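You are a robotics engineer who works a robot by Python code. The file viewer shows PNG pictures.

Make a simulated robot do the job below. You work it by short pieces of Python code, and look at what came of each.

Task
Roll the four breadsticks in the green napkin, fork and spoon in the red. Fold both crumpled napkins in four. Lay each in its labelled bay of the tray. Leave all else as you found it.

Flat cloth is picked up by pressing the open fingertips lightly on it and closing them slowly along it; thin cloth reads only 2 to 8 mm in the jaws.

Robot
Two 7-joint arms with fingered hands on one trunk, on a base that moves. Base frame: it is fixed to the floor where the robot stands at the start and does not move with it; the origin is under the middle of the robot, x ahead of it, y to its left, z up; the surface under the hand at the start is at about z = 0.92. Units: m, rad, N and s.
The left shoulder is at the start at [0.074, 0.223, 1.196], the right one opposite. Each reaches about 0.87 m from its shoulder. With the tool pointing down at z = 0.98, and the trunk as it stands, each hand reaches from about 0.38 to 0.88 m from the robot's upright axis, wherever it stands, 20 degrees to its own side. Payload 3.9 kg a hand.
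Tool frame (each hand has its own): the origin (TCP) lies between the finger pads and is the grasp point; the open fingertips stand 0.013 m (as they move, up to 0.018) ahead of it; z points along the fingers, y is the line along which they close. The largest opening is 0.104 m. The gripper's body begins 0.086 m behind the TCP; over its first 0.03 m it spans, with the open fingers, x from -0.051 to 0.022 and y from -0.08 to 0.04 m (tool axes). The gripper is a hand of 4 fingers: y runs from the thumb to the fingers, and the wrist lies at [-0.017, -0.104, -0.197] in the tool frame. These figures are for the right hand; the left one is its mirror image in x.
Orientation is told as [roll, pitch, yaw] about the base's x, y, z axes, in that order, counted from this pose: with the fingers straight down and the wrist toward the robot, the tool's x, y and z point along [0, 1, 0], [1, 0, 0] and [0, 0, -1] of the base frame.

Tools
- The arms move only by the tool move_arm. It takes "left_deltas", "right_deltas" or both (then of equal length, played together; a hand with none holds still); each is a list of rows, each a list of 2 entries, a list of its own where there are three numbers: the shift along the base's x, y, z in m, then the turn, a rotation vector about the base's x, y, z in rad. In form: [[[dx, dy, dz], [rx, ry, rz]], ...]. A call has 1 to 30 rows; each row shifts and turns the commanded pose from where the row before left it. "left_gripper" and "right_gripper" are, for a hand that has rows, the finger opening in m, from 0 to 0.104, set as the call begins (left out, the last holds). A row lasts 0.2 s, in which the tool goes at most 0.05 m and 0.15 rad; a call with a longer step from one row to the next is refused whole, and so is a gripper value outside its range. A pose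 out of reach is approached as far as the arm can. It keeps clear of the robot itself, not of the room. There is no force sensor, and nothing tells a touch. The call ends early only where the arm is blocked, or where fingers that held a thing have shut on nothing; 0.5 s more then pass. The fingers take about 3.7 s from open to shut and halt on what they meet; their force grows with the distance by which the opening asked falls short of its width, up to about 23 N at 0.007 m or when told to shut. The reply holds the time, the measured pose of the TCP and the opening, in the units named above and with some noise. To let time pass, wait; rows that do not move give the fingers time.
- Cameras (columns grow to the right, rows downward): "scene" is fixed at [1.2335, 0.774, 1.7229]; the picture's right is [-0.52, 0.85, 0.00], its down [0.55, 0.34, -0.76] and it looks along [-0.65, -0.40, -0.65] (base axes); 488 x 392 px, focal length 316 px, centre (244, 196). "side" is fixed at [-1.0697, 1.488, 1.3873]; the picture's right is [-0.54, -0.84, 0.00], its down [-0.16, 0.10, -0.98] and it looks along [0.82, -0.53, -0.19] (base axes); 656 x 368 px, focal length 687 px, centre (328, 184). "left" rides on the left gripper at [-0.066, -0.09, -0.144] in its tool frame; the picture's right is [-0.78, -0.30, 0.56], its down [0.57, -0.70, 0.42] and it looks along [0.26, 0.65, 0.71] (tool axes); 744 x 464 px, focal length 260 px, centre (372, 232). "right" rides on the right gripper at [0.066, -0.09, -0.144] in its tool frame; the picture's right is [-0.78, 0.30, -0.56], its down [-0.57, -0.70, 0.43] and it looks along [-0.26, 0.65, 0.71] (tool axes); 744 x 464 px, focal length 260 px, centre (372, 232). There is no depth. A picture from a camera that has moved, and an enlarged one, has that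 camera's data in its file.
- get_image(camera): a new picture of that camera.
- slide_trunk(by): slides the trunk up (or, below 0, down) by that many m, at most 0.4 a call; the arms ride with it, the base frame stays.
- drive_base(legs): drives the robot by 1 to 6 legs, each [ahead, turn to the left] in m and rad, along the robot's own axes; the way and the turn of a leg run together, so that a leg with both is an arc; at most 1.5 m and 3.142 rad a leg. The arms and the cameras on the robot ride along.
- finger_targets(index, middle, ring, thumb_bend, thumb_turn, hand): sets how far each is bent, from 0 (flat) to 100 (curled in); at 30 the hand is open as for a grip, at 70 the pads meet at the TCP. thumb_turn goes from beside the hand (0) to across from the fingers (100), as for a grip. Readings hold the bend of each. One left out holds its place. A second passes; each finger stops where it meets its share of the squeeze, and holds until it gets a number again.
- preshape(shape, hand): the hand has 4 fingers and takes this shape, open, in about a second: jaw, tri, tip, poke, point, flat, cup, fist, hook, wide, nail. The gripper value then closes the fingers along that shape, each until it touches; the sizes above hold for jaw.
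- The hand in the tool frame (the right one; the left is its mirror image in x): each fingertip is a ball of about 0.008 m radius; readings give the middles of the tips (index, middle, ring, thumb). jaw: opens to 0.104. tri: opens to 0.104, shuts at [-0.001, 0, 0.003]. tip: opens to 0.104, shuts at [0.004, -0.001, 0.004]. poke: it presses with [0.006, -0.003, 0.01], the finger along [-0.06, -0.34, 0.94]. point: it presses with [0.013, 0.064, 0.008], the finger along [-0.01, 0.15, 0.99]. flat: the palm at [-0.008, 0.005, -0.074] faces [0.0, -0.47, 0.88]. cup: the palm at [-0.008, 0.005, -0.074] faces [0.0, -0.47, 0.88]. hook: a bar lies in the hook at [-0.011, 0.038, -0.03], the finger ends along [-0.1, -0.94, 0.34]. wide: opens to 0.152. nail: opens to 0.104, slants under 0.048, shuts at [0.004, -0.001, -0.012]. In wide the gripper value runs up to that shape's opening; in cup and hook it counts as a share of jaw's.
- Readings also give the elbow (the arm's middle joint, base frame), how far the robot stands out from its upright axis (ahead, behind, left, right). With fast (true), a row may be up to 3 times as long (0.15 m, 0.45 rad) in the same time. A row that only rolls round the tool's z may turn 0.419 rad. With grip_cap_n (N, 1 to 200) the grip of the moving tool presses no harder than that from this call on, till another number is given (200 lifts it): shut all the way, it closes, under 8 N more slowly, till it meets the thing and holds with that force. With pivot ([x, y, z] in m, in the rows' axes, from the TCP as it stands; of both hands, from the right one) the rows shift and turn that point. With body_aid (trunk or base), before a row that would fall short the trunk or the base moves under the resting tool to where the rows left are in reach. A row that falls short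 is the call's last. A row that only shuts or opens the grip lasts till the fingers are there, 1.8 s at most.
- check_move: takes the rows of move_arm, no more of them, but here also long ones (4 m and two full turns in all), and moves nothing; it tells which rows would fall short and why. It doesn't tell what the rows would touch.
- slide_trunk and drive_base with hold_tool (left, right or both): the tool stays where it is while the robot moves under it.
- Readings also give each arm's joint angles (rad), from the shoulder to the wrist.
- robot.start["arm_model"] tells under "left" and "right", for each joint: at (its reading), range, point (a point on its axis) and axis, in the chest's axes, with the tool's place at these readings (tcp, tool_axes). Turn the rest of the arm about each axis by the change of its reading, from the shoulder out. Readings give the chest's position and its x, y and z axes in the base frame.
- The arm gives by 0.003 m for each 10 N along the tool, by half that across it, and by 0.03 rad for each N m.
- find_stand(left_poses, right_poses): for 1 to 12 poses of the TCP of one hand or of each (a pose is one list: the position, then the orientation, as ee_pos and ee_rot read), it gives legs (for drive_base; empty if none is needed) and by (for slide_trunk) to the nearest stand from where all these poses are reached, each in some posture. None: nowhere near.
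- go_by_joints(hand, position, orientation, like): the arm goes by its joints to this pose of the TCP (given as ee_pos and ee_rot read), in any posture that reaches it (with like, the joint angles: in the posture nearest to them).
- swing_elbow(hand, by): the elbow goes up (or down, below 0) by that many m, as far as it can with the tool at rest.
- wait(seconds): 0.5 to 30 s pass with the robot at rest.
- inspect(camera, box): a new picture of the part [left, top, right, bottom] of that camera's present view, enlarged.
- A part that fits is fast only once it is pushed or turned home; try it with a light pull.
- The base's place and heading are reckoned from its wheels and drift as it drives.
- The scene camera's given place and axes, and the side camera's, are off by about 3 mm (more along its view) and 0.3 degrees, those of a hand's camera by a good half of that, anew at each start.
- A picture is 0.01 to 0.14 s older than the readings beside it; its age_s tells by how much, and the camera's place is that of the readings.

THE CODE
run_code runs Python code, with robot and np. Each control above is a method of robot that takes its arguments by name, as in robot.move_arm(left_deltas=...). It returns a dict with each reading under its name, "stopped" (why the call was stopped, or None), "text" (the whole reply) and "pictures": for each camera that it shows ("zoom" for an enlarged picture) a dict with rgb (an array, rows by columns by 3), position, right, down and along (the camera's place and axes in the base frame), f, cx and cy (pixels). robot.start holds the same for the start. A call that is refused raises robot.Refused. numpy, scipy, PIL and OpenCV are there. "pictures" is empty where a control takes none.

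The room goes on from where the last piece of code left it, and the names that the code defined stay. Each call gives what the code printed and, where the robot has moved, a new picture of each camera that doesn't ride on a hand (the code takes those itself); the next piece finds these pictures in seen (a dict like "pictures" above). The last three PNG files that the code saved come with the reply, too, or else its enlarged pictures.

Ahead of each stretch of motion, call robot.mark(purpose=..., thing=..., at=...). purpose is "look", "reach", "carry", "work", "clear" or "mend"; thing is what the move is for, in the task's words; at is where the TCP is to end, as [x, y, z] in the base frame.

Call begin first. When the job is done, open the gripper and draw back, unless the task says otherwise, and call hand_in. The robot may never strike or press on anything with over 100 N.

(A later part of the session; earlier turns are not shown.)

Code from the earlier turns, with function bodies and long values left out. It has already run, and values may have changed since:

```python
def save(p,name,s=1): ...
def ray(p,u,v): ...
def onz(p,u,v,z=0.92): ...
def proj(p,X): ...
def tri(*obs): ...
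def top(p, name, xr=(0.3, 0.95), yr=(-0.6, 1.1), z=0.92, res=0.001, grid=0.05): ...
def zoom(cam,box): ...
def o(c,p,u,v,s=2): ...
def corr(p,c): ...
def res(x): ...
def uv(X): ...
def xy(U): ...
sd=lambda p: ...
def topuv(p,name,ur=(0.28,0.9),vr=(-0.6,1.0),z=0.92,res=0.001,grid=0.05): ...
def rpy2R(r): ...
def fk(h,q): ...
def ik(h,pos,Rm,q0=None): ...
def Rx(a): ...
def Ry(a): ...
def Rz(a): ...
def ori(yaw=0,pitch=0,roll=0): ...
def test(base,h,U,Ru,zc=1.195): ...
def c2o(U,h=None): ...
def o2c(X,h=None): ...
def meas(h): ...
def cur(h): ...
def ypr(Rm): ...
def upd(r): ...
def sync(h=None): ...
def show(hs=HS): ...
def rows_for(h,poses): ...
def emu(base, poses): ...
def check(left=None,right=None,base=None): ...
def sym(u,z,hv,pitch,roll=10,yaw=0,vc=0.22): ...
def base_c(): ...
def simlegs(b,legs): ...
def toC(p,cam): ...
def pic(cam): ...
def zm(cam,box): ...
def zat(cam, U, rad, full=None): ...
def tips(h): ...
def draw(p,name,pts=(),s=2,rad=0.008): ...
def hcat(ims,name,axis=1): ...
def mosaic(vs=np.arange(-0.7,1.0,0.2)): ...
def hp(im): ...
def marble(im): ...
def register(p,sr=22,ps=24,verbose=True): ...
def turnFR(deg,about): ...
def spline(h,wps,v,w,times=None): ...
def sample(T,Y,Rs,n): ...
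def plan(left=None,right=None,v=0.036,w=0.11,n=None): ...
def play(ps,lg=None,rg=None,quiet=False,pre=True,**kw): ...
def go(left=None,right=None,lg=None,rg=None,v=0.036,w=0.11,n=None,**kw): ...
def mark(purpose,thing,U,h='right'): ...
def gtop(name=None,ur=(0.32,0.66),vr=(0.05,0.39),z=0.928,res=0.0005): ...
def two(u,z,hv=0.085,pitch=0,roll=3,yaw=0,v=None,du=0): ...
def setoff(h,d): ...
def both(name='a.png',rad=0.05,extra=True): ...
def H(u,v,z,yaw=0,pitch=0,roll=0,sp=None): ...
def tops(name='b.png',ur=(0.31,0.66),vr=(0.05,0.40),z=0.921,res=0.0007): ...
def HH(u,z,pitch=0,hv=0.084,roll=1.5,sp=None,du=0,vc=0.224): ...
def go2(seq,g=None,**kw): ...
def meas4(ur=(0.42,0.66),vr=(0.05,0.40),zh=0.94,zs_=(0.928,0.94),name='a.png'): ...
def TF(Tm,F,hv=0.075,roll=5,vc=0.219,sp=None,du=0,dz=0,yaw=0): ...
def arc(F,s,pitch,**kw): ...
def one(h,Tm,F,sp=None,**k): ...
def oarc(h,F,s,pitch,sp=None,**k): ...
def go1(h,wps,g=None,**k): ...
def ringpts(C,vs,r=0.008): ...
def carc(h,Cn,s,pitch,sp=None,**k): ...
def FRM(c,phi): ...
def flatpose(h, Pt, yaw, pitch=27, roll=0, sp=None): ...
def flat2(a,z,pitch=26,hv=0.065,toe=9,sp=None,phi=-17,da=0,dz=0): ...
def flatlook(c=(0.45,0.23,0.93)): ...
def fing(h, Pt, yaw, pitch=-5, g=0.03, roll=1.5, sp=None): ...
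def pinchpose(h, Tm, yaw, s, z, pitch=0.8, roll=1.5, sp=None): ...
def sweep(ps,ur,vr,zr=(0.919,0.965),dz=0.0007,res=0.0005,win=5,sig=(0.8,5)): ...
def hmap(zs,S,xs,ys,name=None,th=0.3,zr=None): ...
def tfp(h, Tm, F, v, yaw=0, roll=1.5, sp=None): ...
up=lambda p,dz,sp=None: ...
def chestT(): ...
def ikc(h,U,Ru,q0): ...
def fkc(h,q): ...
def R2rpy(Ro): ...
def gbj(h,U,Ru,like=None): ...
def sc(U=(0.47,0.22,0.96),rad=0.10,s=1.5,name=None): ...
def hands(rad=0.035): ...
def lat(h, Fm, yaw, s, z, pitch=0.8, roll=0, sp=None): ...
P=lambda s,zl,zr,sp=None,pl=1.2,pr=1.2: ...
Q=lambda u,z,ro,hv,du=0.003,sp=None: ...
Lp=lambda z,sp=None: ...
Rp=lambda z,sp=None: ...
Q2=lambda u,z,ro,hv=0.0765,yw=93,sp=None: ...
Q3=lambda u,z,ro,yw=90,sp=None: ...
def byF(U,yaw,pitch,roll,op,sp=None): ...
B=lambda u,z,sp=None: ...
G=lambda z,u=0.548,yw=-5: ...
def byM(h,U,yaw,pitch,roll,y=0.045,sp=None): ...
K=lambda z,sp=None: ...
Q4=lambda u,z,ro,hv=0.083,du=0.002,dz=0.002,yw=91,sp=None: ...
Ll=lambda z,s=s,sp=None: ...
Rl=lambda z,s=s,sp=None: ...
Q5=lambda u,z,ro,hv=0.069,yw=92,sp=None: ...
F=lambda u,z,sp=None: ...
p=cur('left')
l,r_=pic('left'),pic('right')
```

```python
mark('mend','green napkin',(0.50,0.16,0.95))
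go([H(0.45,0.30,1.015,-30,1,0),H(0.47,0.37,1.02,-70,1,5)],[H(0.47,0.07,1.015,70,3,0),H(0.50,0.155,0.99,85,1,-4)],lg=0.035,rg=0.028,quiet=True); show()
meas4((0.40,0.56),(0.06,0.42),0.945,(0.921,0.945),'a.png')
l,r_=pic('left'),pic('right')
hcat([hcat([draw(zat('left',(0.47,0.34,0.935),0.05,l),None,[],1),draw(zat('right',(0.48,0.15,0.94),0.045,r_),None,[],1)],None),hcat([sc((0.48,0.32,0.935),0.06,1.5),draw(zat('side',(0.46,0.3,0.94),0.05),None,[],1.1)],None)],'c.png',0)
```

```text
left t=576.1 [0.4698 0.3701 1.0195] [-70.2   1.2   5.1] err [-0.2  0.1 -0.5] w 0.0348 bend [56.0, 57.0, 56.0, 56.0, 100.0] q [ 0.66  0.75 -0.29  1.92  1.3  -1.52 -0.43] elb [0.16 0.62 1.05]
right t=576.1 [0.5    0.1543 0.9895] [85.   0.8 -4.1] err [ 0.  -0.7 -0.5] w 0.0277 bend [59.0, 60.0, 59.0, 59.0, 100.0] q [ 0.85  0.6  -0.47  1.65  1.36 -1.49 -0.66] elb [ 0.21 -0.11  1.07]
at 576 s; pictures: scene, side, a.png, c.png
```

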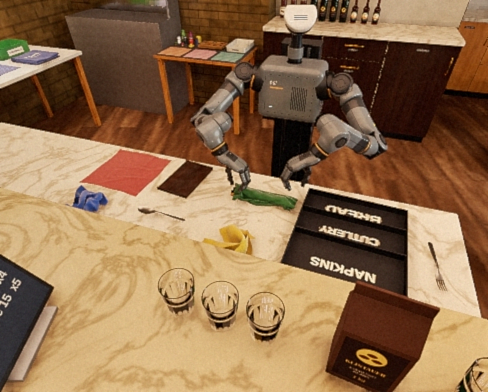

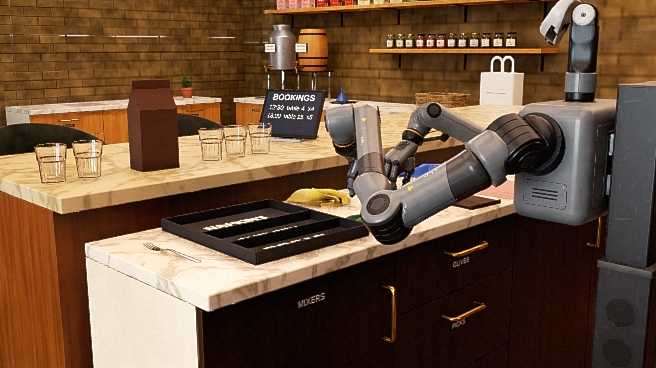

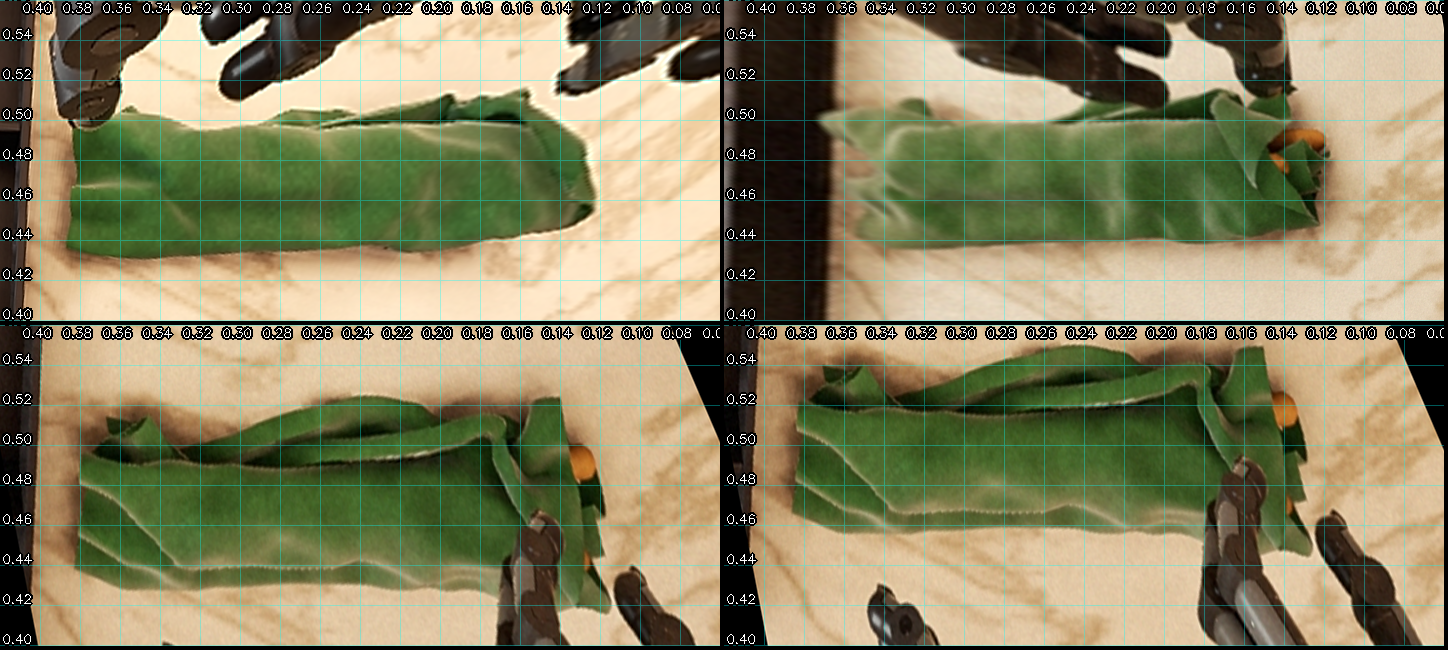

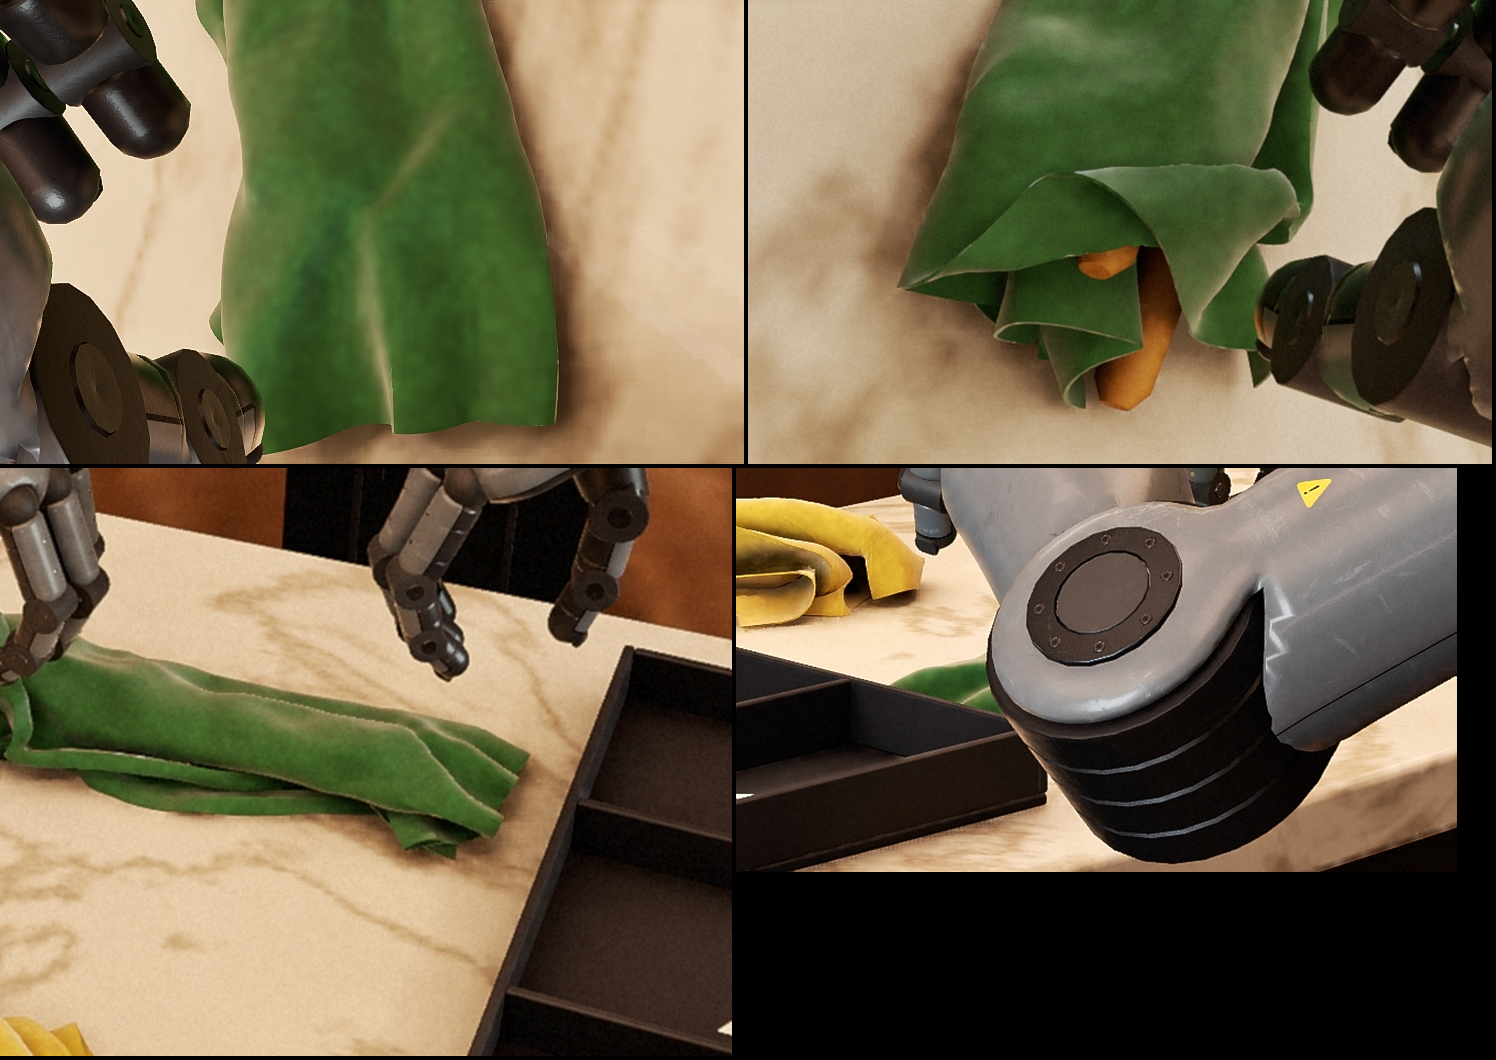

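```python
go1('right',[H(0.512,0.160,0.968,85,1,-2),H(0.512,0.160,0.945,85,1,-2)],v=0.01,quiet=True); show(['right'])
im1=draw(zat('right',(0.505,0.16,0.945),0.04),None,[],1)
go1('right',[H(0.512,0.160,0.945,85,1,-2)],g=0.0,n=6,grip_cap_n=20,quiet=True)
go1('right',[H(0.51,0.160,0.965,85,1,-4),H(0.492,0.162,0.992,85,1,-10)],v=0.01,quiet=True); show(['right'])
hcat([hcat([im1,draw(zat('right',(0.48,0.17,0.96),0.06),None,[],1)],None),hcat([sc((0.48,0.24,0.945),0.1,1.5),draw(zat('left',(0.47,0.27,0.945),0.09),None,[],1)],None)],'c.png',0)
```

```text
right t=577.5 [0.5123 0.1597 0.9436] [85.1  0.8 -2.3] err [ 0.3 -0.3 -1.4] w 0.0277 bend [59.0, 60.0, 59.0, 59.0, 100.0] q [ 0.84  0.56 -0.51  1.53  1.34 -1.44 -0.73] elb [ 0.21 -0.1   1.06]
right t=582.5 [0.4922 0.1617 0.9914] [ 85.3   0.9 -10. ] err [ 0.2 -0.3 -0.6] w 0.0 bend [68.0, 71.0, 72.0, 70.0, 100.0] q [ 0.79  0.62 -0.48  1.77  1.28 -1.44 -0.64] elb [ 0.2  -0.12  1.06]
at 583 s; pictures: scene, side, c.png
```

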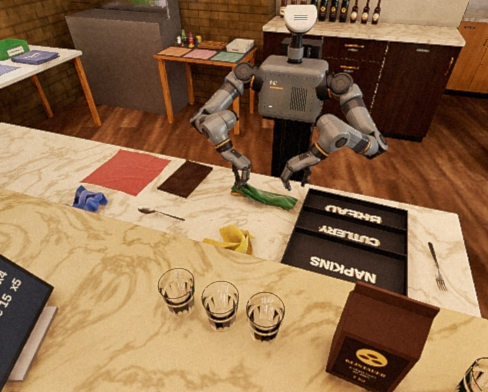

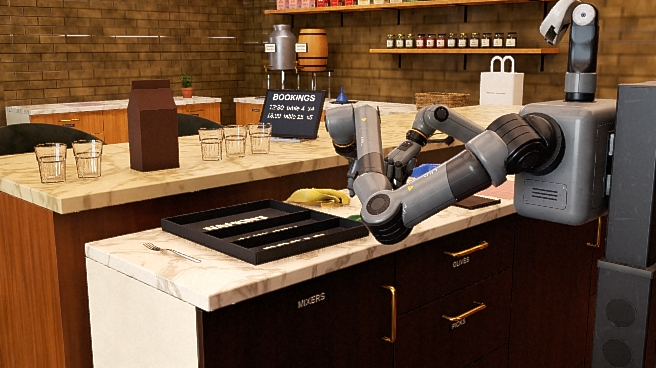

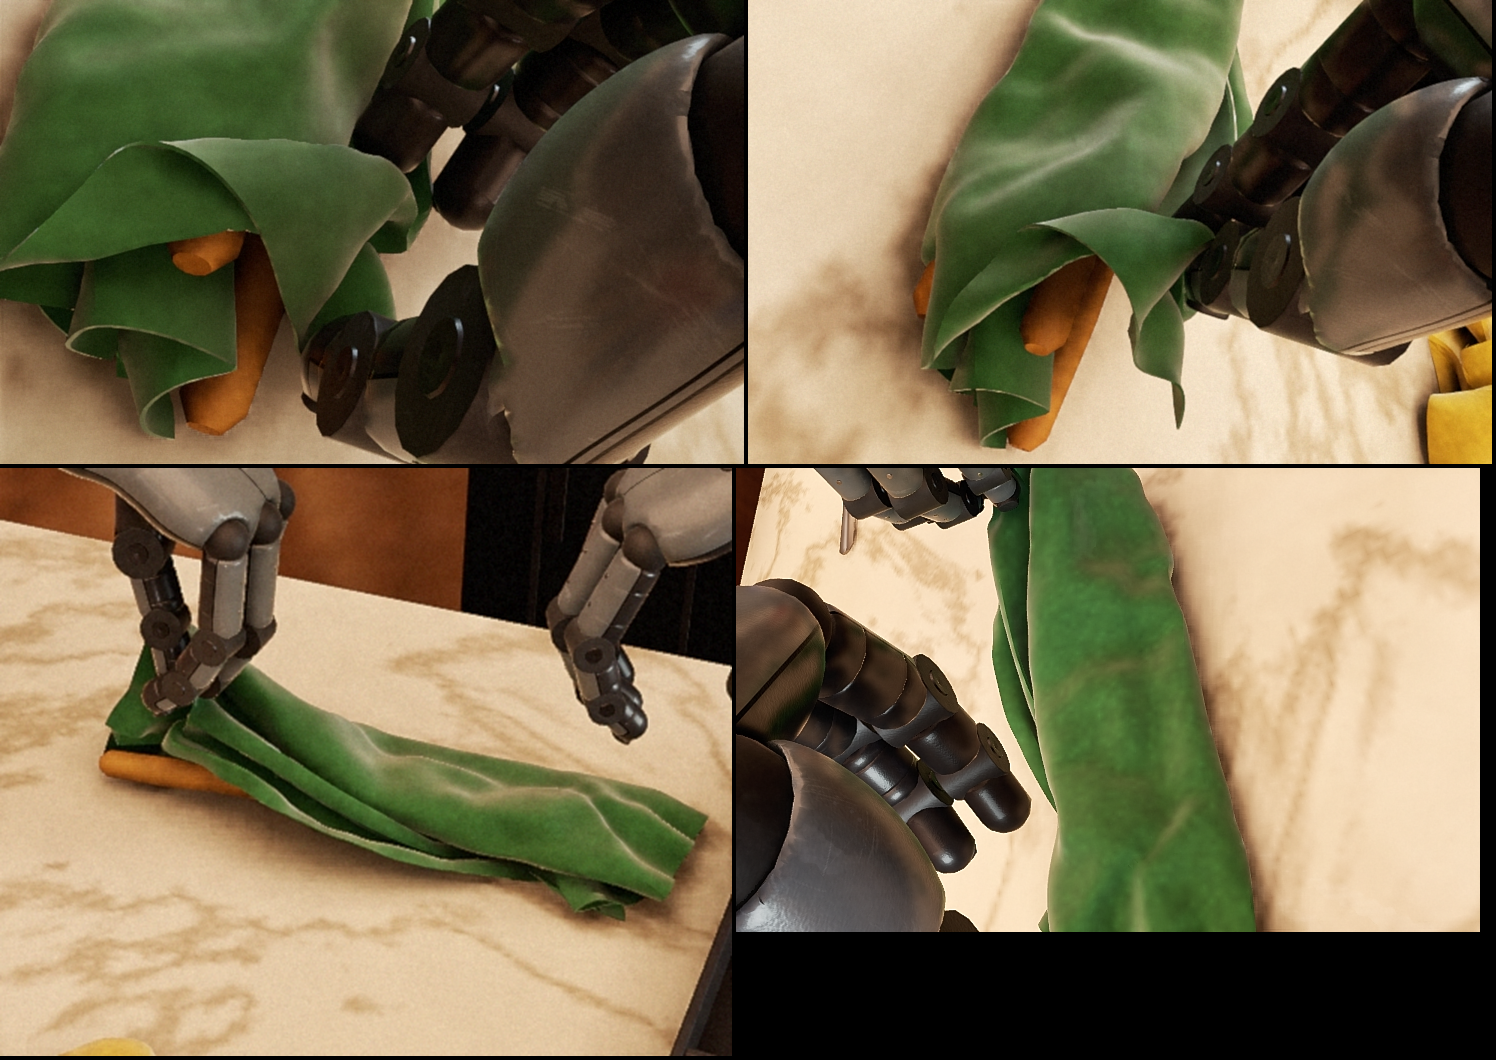

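```python
go1('left',[H(0.49,0.365,0.998,-50,1,2),H(0.50,0.358,0.978,-35,1,0)],g=0.028,quiet=True); show(['left']); print(tips('left').round(4))
l,r_=pic('left'),pic('right')
zs=zat('scene',(0.49,0.34,0.935),0.05)
hcat([hcat([draw(zat('left',(0.485,0.35,0.935),0.05,l),None,[],1),draw(zs,None,[],1.5)],None),hcat([top(q,None,(0.42,0.56),(0.28,0.42),z,0.0004,0.02) for q,z in ((l,0.925),(l,0.94),(zs,0.925),(zs,0.94))],None)],'c.png',0)
```

```text
left t=587.7 [0.4996 0.358  0.9773] [-35.2   1.    0.2] err [-0.4  0.  -0.7] w 0.0277 bend [60.0, 59.0, 59.0, 60.0, 100.0] q [ 0.6   0.67 -0.42  1.93  0.84 -1.4   0.18] elb [0.15 0.6  1.02]
[[0.5119 0.3385 0.9729]
 [0.5245 0.3544 0.9743]
 [0.5354 0.3705 0.978 ]
 [0.4808 0.3712 0.9744]]
at 588 s; pictures: scene, side, c.png
```

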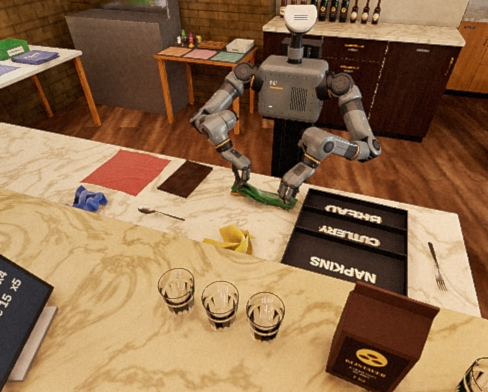

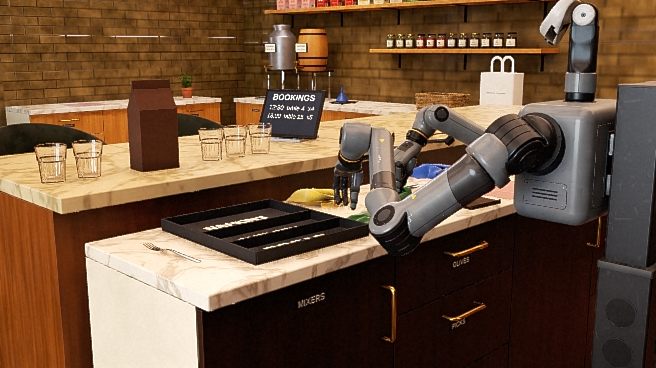

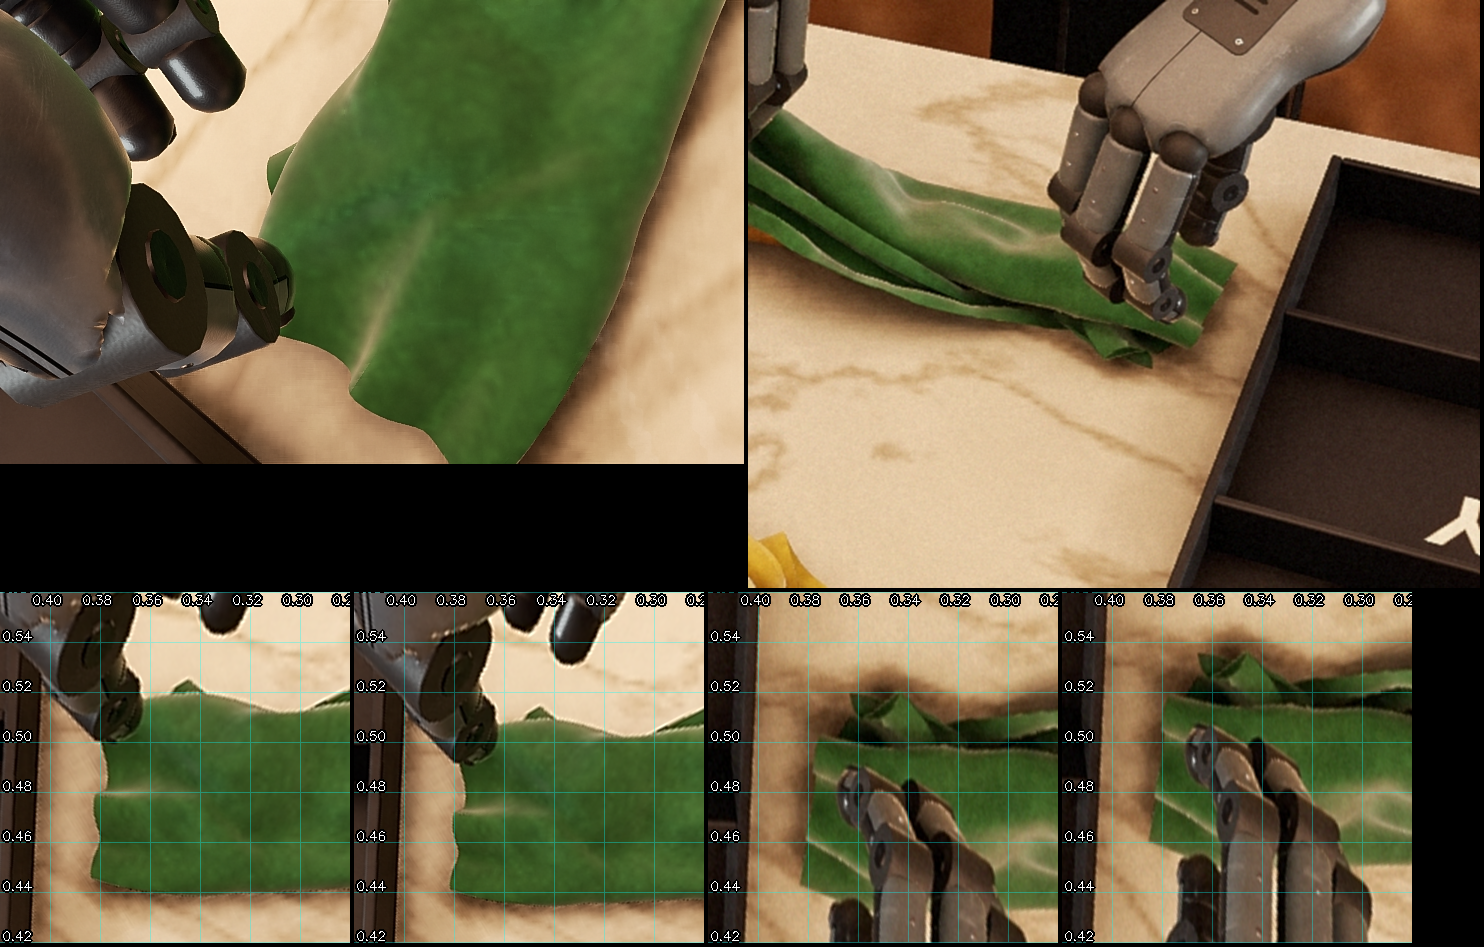

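```python
Lq=lambda z:H(0.507,0.357,z,-28,1,0)
go1('left',[Lq(0.958),Lq(0.9335)],v=0.01,quiet=True); show(['left'])
im1=draw(zat('left',(0.50,0.35,0.935),0.04),None,[],1)
go1('left',[Lq(0.9335)],g=0.0,n=6,grip_cap_n=20,quiet=True)
go1('left',[Lq(0.955),H(0.495,0.352,0.985,-30,1,0)],v=0.01,quiet=True); show()
hcat([hcat([im1,draw(zat('left',(0.48,0.33,0.96),0.06),None,[],1)],None),hcat([sc((0.48,0.25,0.95),0.11,1.5),draw(zat('right',(0.47,0.2,0.95),0.08),None,[],1)],None)],'c.png',0)
```

```text
left t=592.4 [0.5069 0.3567 0.933 ] [-28.3   0.9   0.3] err [-0.1 -0.3 -0.5] w 0.0277 bend [60.0, 59.0, 59.0, 60.0, 100.0] q [ 0.54  0.63 -0.49  1.88  0.68 -1.33  0.29] elb [0.14 0.6  1.01]
left t=597.2 [0.4944 0.3522 0.9837] [-30.    1.    0.3] err [-0.6  0.2 -1.3] w 0.0 bend [68.0, 70.0, 72.0, 70.0, 100.0] q [ 0.6   0.65 -0.44  1.97  0.76 -1.44  0.3 ] elb [0.15 0.6  1.02]
right t=597.2 [0.4916 0.1619 0.9914] [85.3  0.9 -9.9] err [-0.4 -0.1 -0.6] w 0.0 bend [68.0, 71.0, 72.0, 70.0, 100.0] q [ 0.79  0.62 -0.48  1.78  1.28 -1.44 -0.64] elb [ 0.2  -0.12  1.05]
at 598 s; pictures: scene, side, c.png
```

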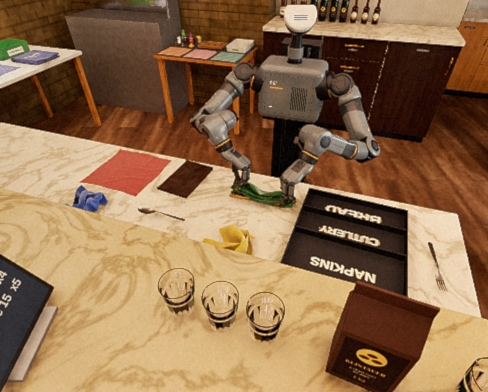

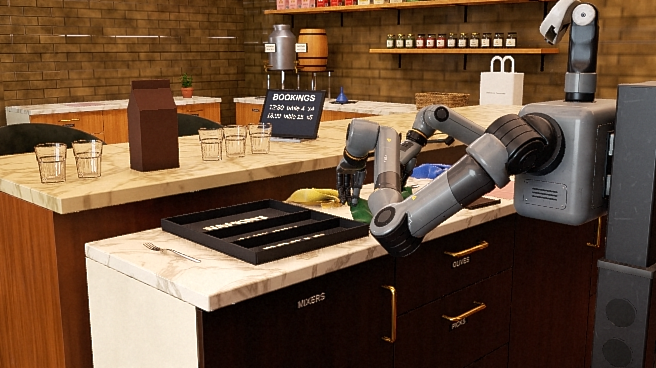

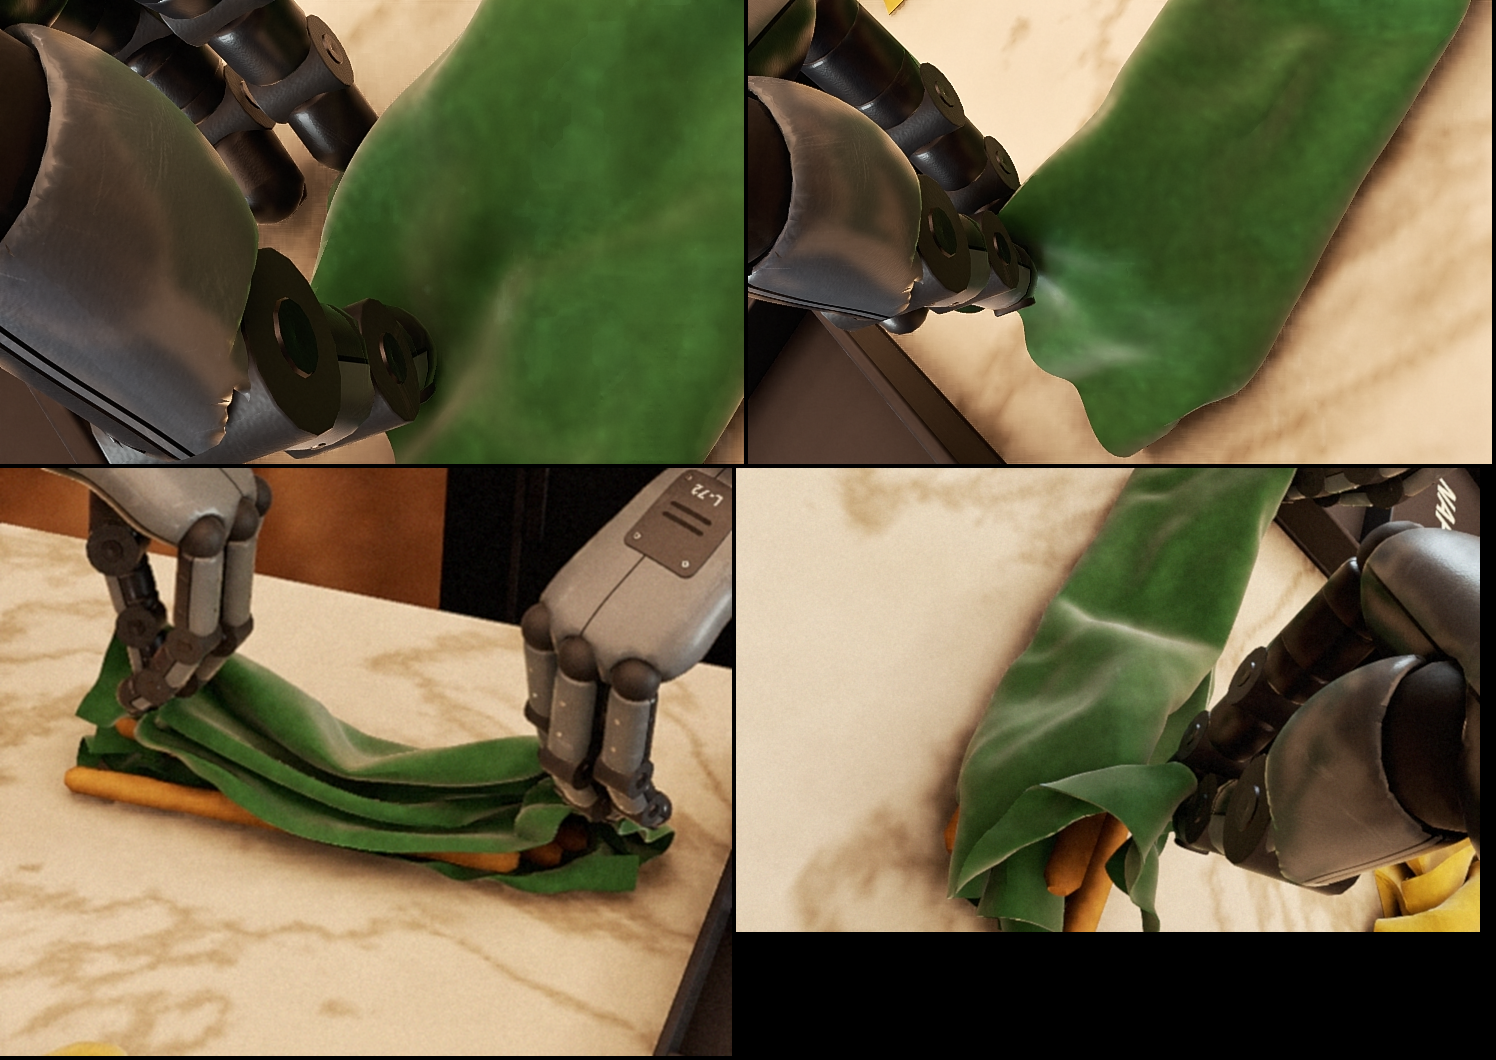

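```python
mark('mend','green napkin',(0.41,0.13,0.985))
go2([(H(0.47,0.354,0.998,-30,1,0),H(0.47,0.142,1.0,80,1,-10)),(H(0.415,0.355,0.985,-30,1,0),H(0.41,0.13,0.988,72,1,-8))],v=0.015,quiet=True); show()
l,r_=pic('left'),pic('right')
hcat([hcat([draw(l,None,[],1),draw(r_,None,[],1)],None),hcat([sc((0.47,0.25,0.94),0.11,1.5),sc((0.47,0.17,0.94),0.06,1.5)],None)],'c.png',0)
```

```text
left t=599.6 [0.4146 0.3545 0.9844] [-30.1   0.9   0.4] err [-0.4 -0.5 -0.6] w 0.0 bend [68.0, 70.0, 72.0, 70.0, 100.0] q [ 0.41  0.71 -0.4   2.27  0.72 -1.52  0.39] elb [0.1  0.63 1.  ]
right t=599.6 [0.4097 0.13   0.9871] [71.9  1.1 -7.9] err [-0.3  0.  -0.9] w 0.0 bend [68.0, 71.0, 72.0, 70.0, 100.0] q [ 0.52  0.76 -0.39  2.19  1.15 -1.44 -0.29] elb [ 0.13 -0.17  1.03]
at 600 s; pictures: scene, side, c.png
```

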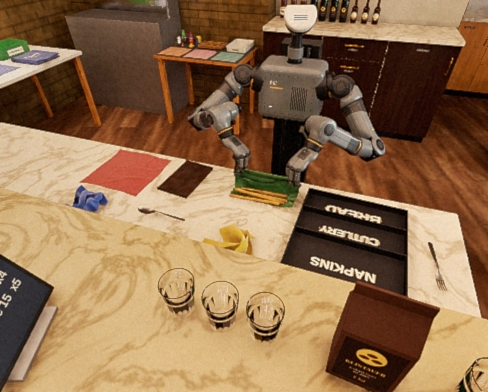

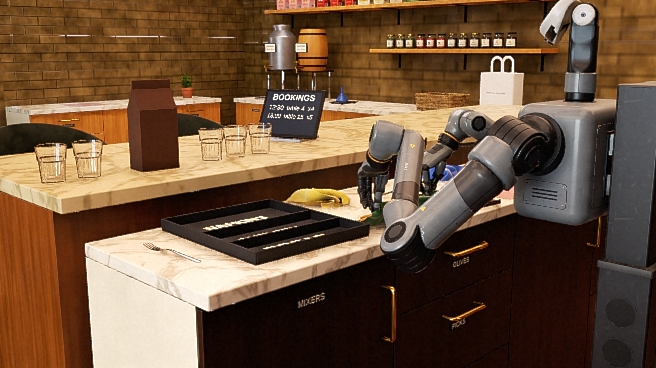

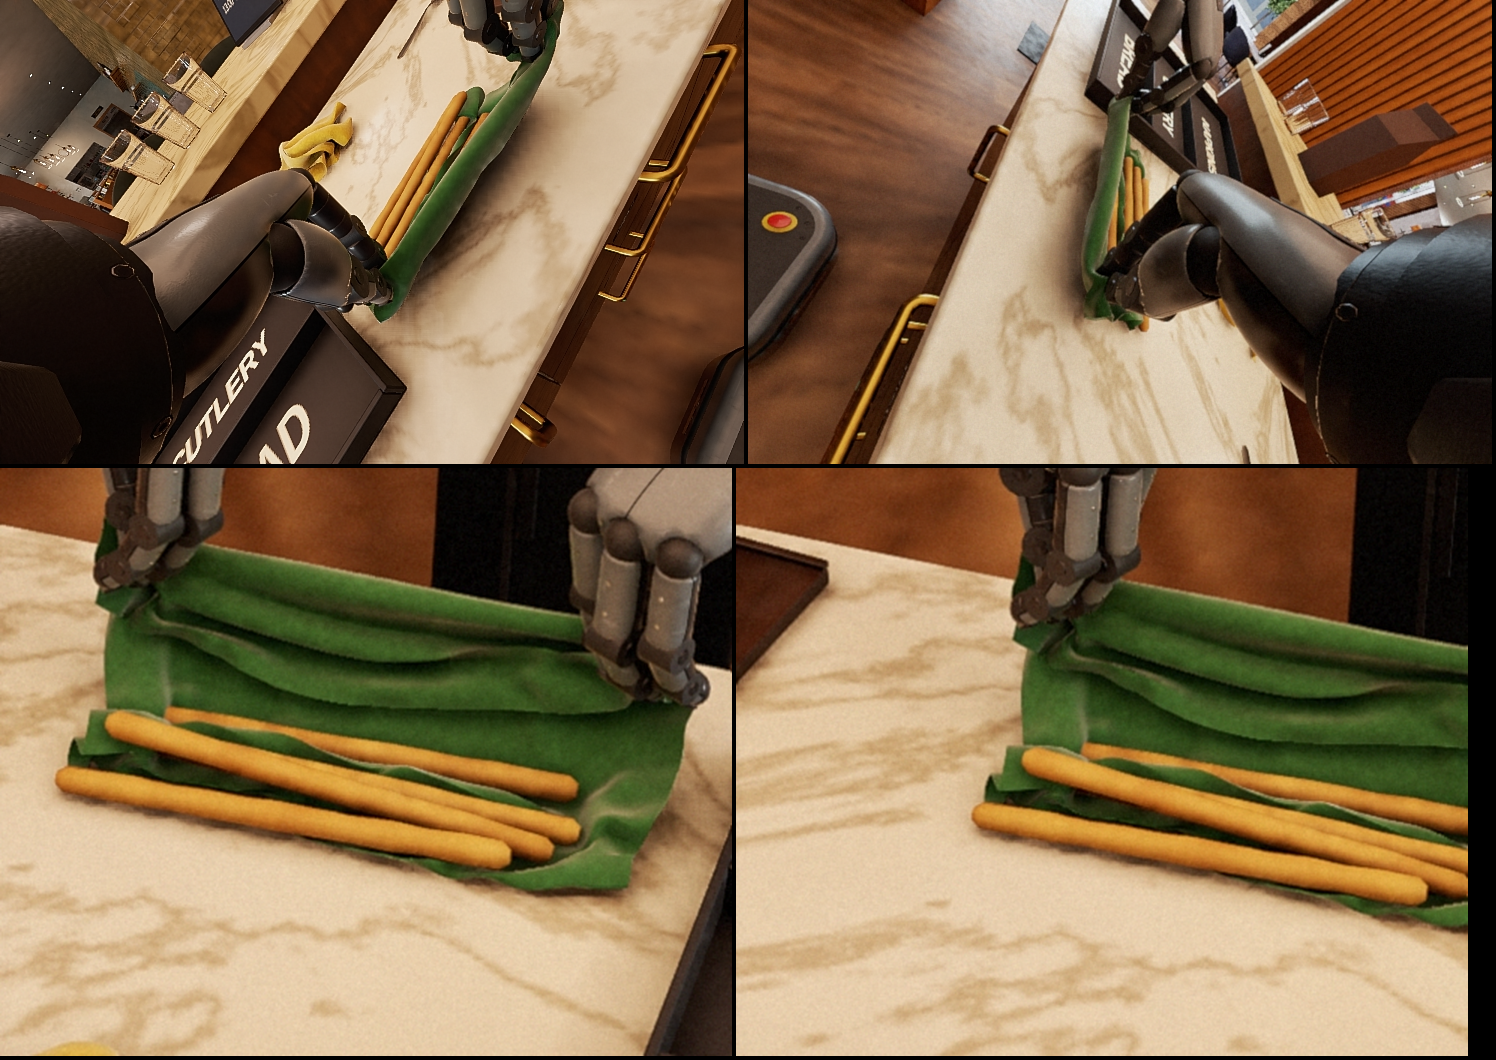

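```python
go2([(H(0.385,0.357,0.96,-28,1,0),H(0.382,0.128,0.963,70,1,-4)),(H(0.368,0.358,0.938,-26,1,0),H(0.366,0.127,0.94,68,1,-1))],v=0.012,quiet=True)
mark('clear','green napkin',(0.38,0.127,0.99))
go2([(H(0.367,0.358,0.939,-26,1,0),H(0.365,0.127,0.941,68,1,-1))],g=0.03,n=5,quiet=True)
go2([(H(0.367,0.357,0.965,-25,1,0),H(0.365,0.128,0.967,66,1,-1)),(H(0.39,0.335,0.995,-10,-5,-1.5),H(0.39,0.14,0.995,25,-5,1.5))],v=0.02,quiet=True); show()
meas4((0.31,0.56),(0.06,0.42),0.928,(0.921,0.93),'a.png')
l,r_=pic('left'),pic('right')
hcat([hcat([draw(zat('left',(0.46,0.22,0.93),0.09,l),None,[],1),draw(zat('right',(0.46,0.2,0.93),0.08,r_),None,[],1)],None),hcat([sc((0.45,0.25,0.93),0.11,1.5),draw(zat('side',(0.44,0.25,0.94),0.06),None,[],1.1)],None)],'c.png',0)
```

```text
left t=608.8 [0.3901 0.3348 0.9942] [-10.1  -5.   -1.6] err [ 0.1 -0.2 -0.8] w 0.0296 bend [58.0, 59.0, 58.0, 59.0, 100.0] q [ 0.49  0.61 -0.5   2.31  0.55 -1.81  0.8 ] elb [0.13 0.6  1.  ]
right t=608.8 [0.3902 0.1407 0.9944] [25.  -5.   1.5] err [ 0.2  0.7 -0.6] w 0.0312 bend [59.0, 59.0, 59.0, 58.0, 100.0] q [ 0.55  0.67 -0.53  2.29  0.72 -1.69  0.65] elb [ 0.14 -0.14  1.01]
at 609 s; pictures: scene, side, a.png, c.png
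```

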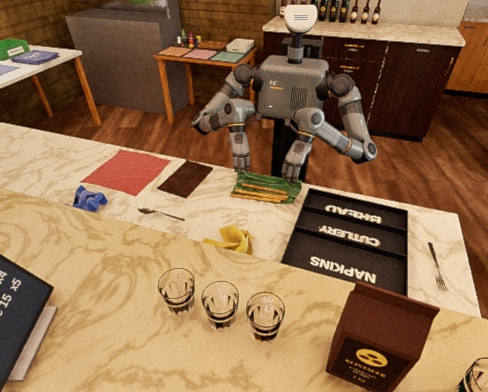

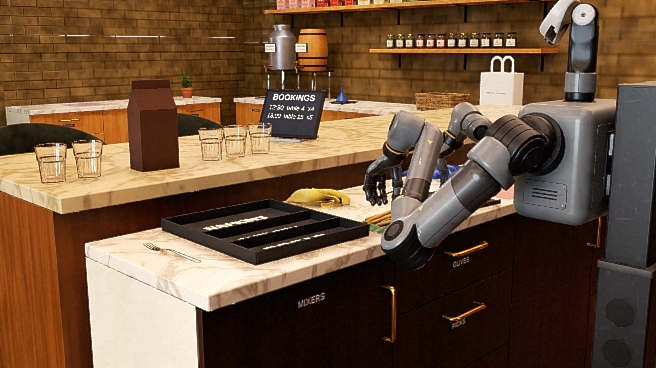

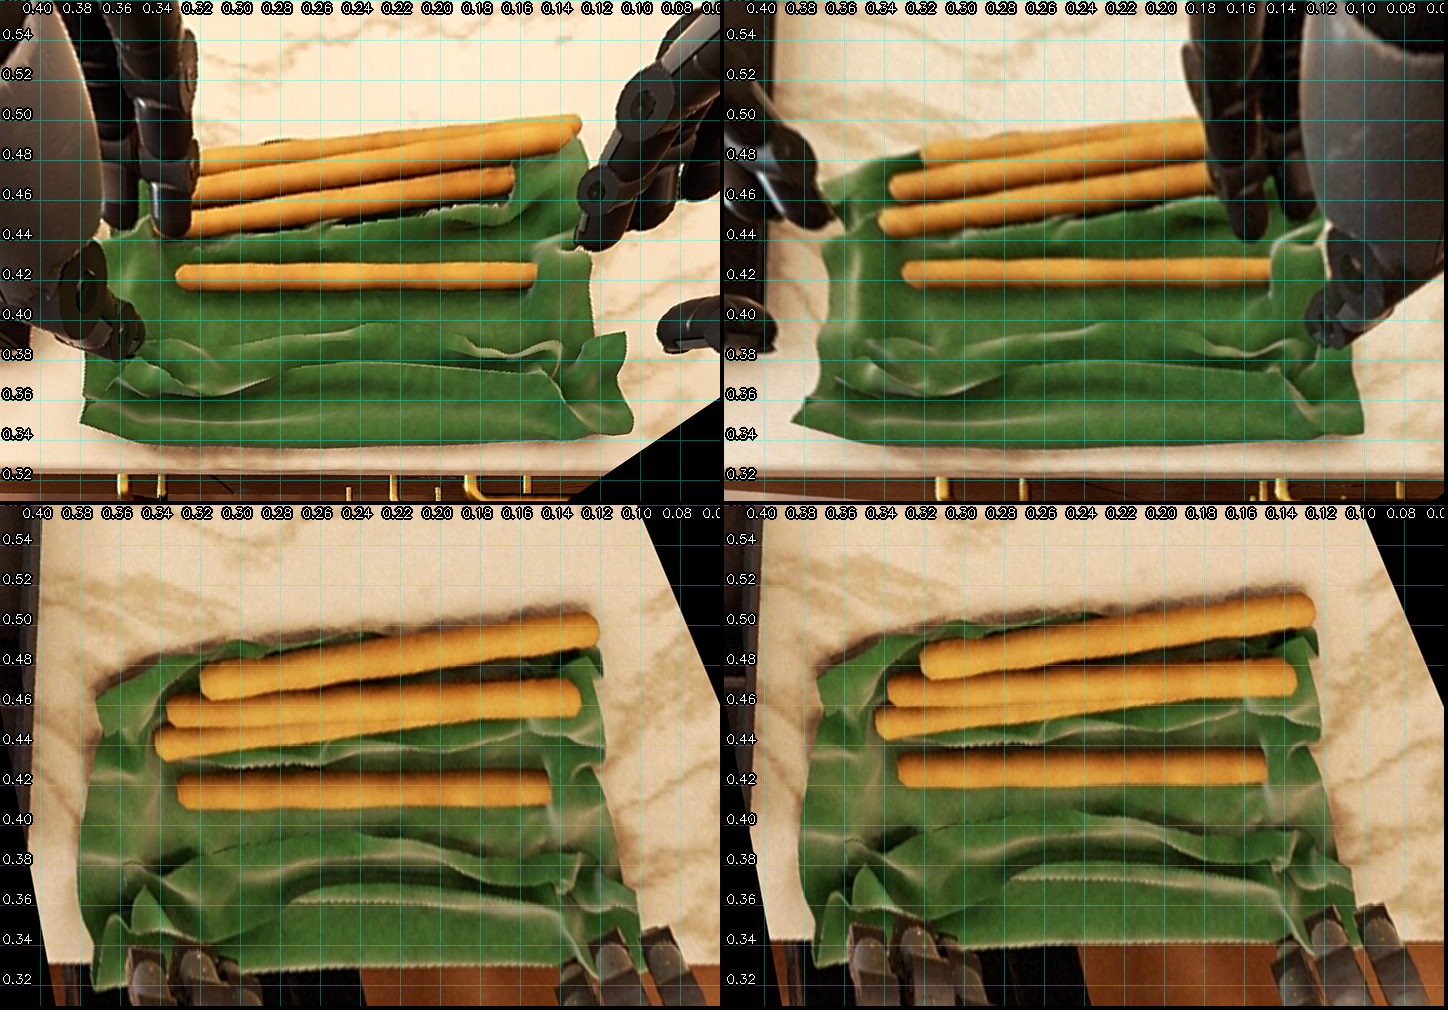

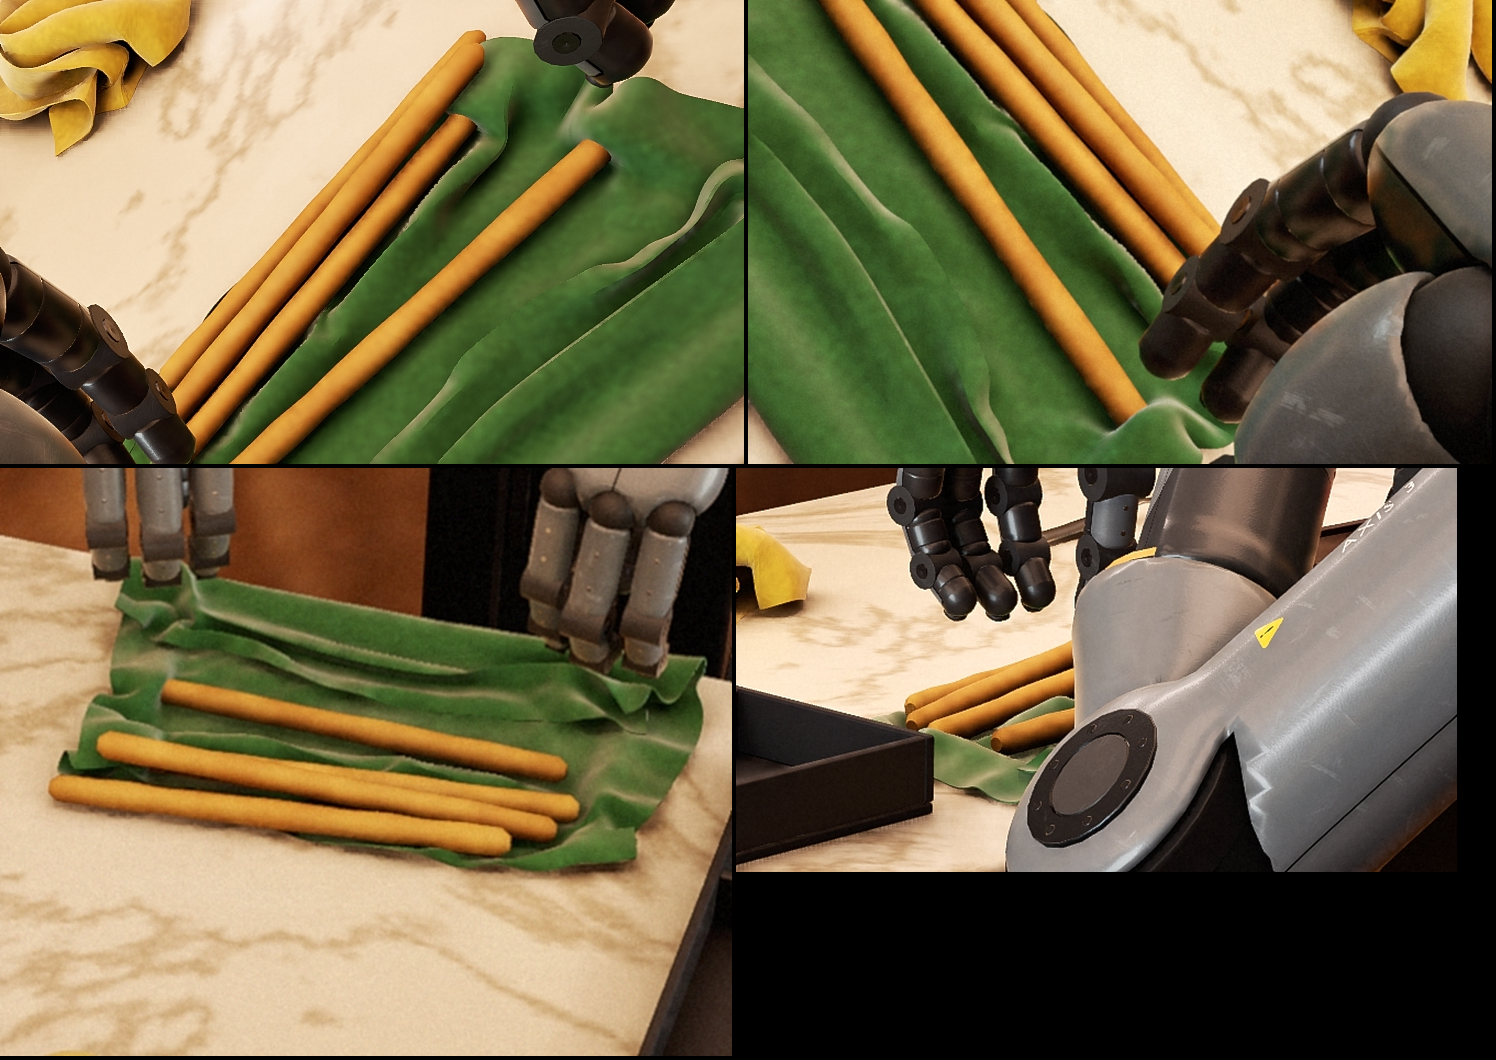

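```python
mark('mend','breadstick',(0.477,0.22,0.945),'left')
go([H(0.45,0.26,0.995,0,-5,-1.5),H(0.477,0.222,0.978,4.5,-6,-1.5)],[H(0.40,0.08,1.0,50,-2,0),H(0.42,0.04,0.995,65,0,0)],lg=0.02,rg=0.02,quiet=True); show()
l,r_=pic('left'),pic('right')
zs=zat('scene',(0.47,0.22,0.93),0.11)
hcat([hcat([top(q,None,(0.40,0.53),(0.10,0.37),z,0.0004,0.01) for q,z in ((l,0.935),(zs,0.935))],None),hcat([top(q,None,(0.40,0.53),(0.10,0.37),z,0.0004,0.01) for q,z in ((r_,0.935),(zs,0.928))],None)],'a.png',0)
hcat([draw(zat('left',(0.47,0.19,0.935),0.06,l),None,[],1),draw(zat('right',(0.46,0.16,0.935),0.05,r_),None,[],1)],'c.png')
print(l['position'],r_['position'])
```

```text
left t=610.6 [0.4765 0.2215 0.9771] [ 4.4 -6.  -1.1] err [-0.5 -0.5 -0.9] w 0.0207 bend [63.0, 62.0, 62.0, 62.0, 100.0] q [ 0.83  0.31 -0.74  1.78  0.38 -1.79  1.08] elb [0.21 0.49 1.03]
right t=610.6 [0.4203 0.0394 0.9943] [65.  -0.  -0.1] err [ 0.3 -0.6 -0.7] w 0.0188 bend [62.0, 62.0, 62.0, 63.0, 100.0] q [ 0.44  0.83 -0.17  2.08  1.35 -1.54 -0.34] elb [ 0.11 -0.19  1.03]
[0.4081 0.1529 1.1301] [ 0.3229 -0.0135  1.1395]
at 611 s; pictures: scene, side, a.png, c.png
```

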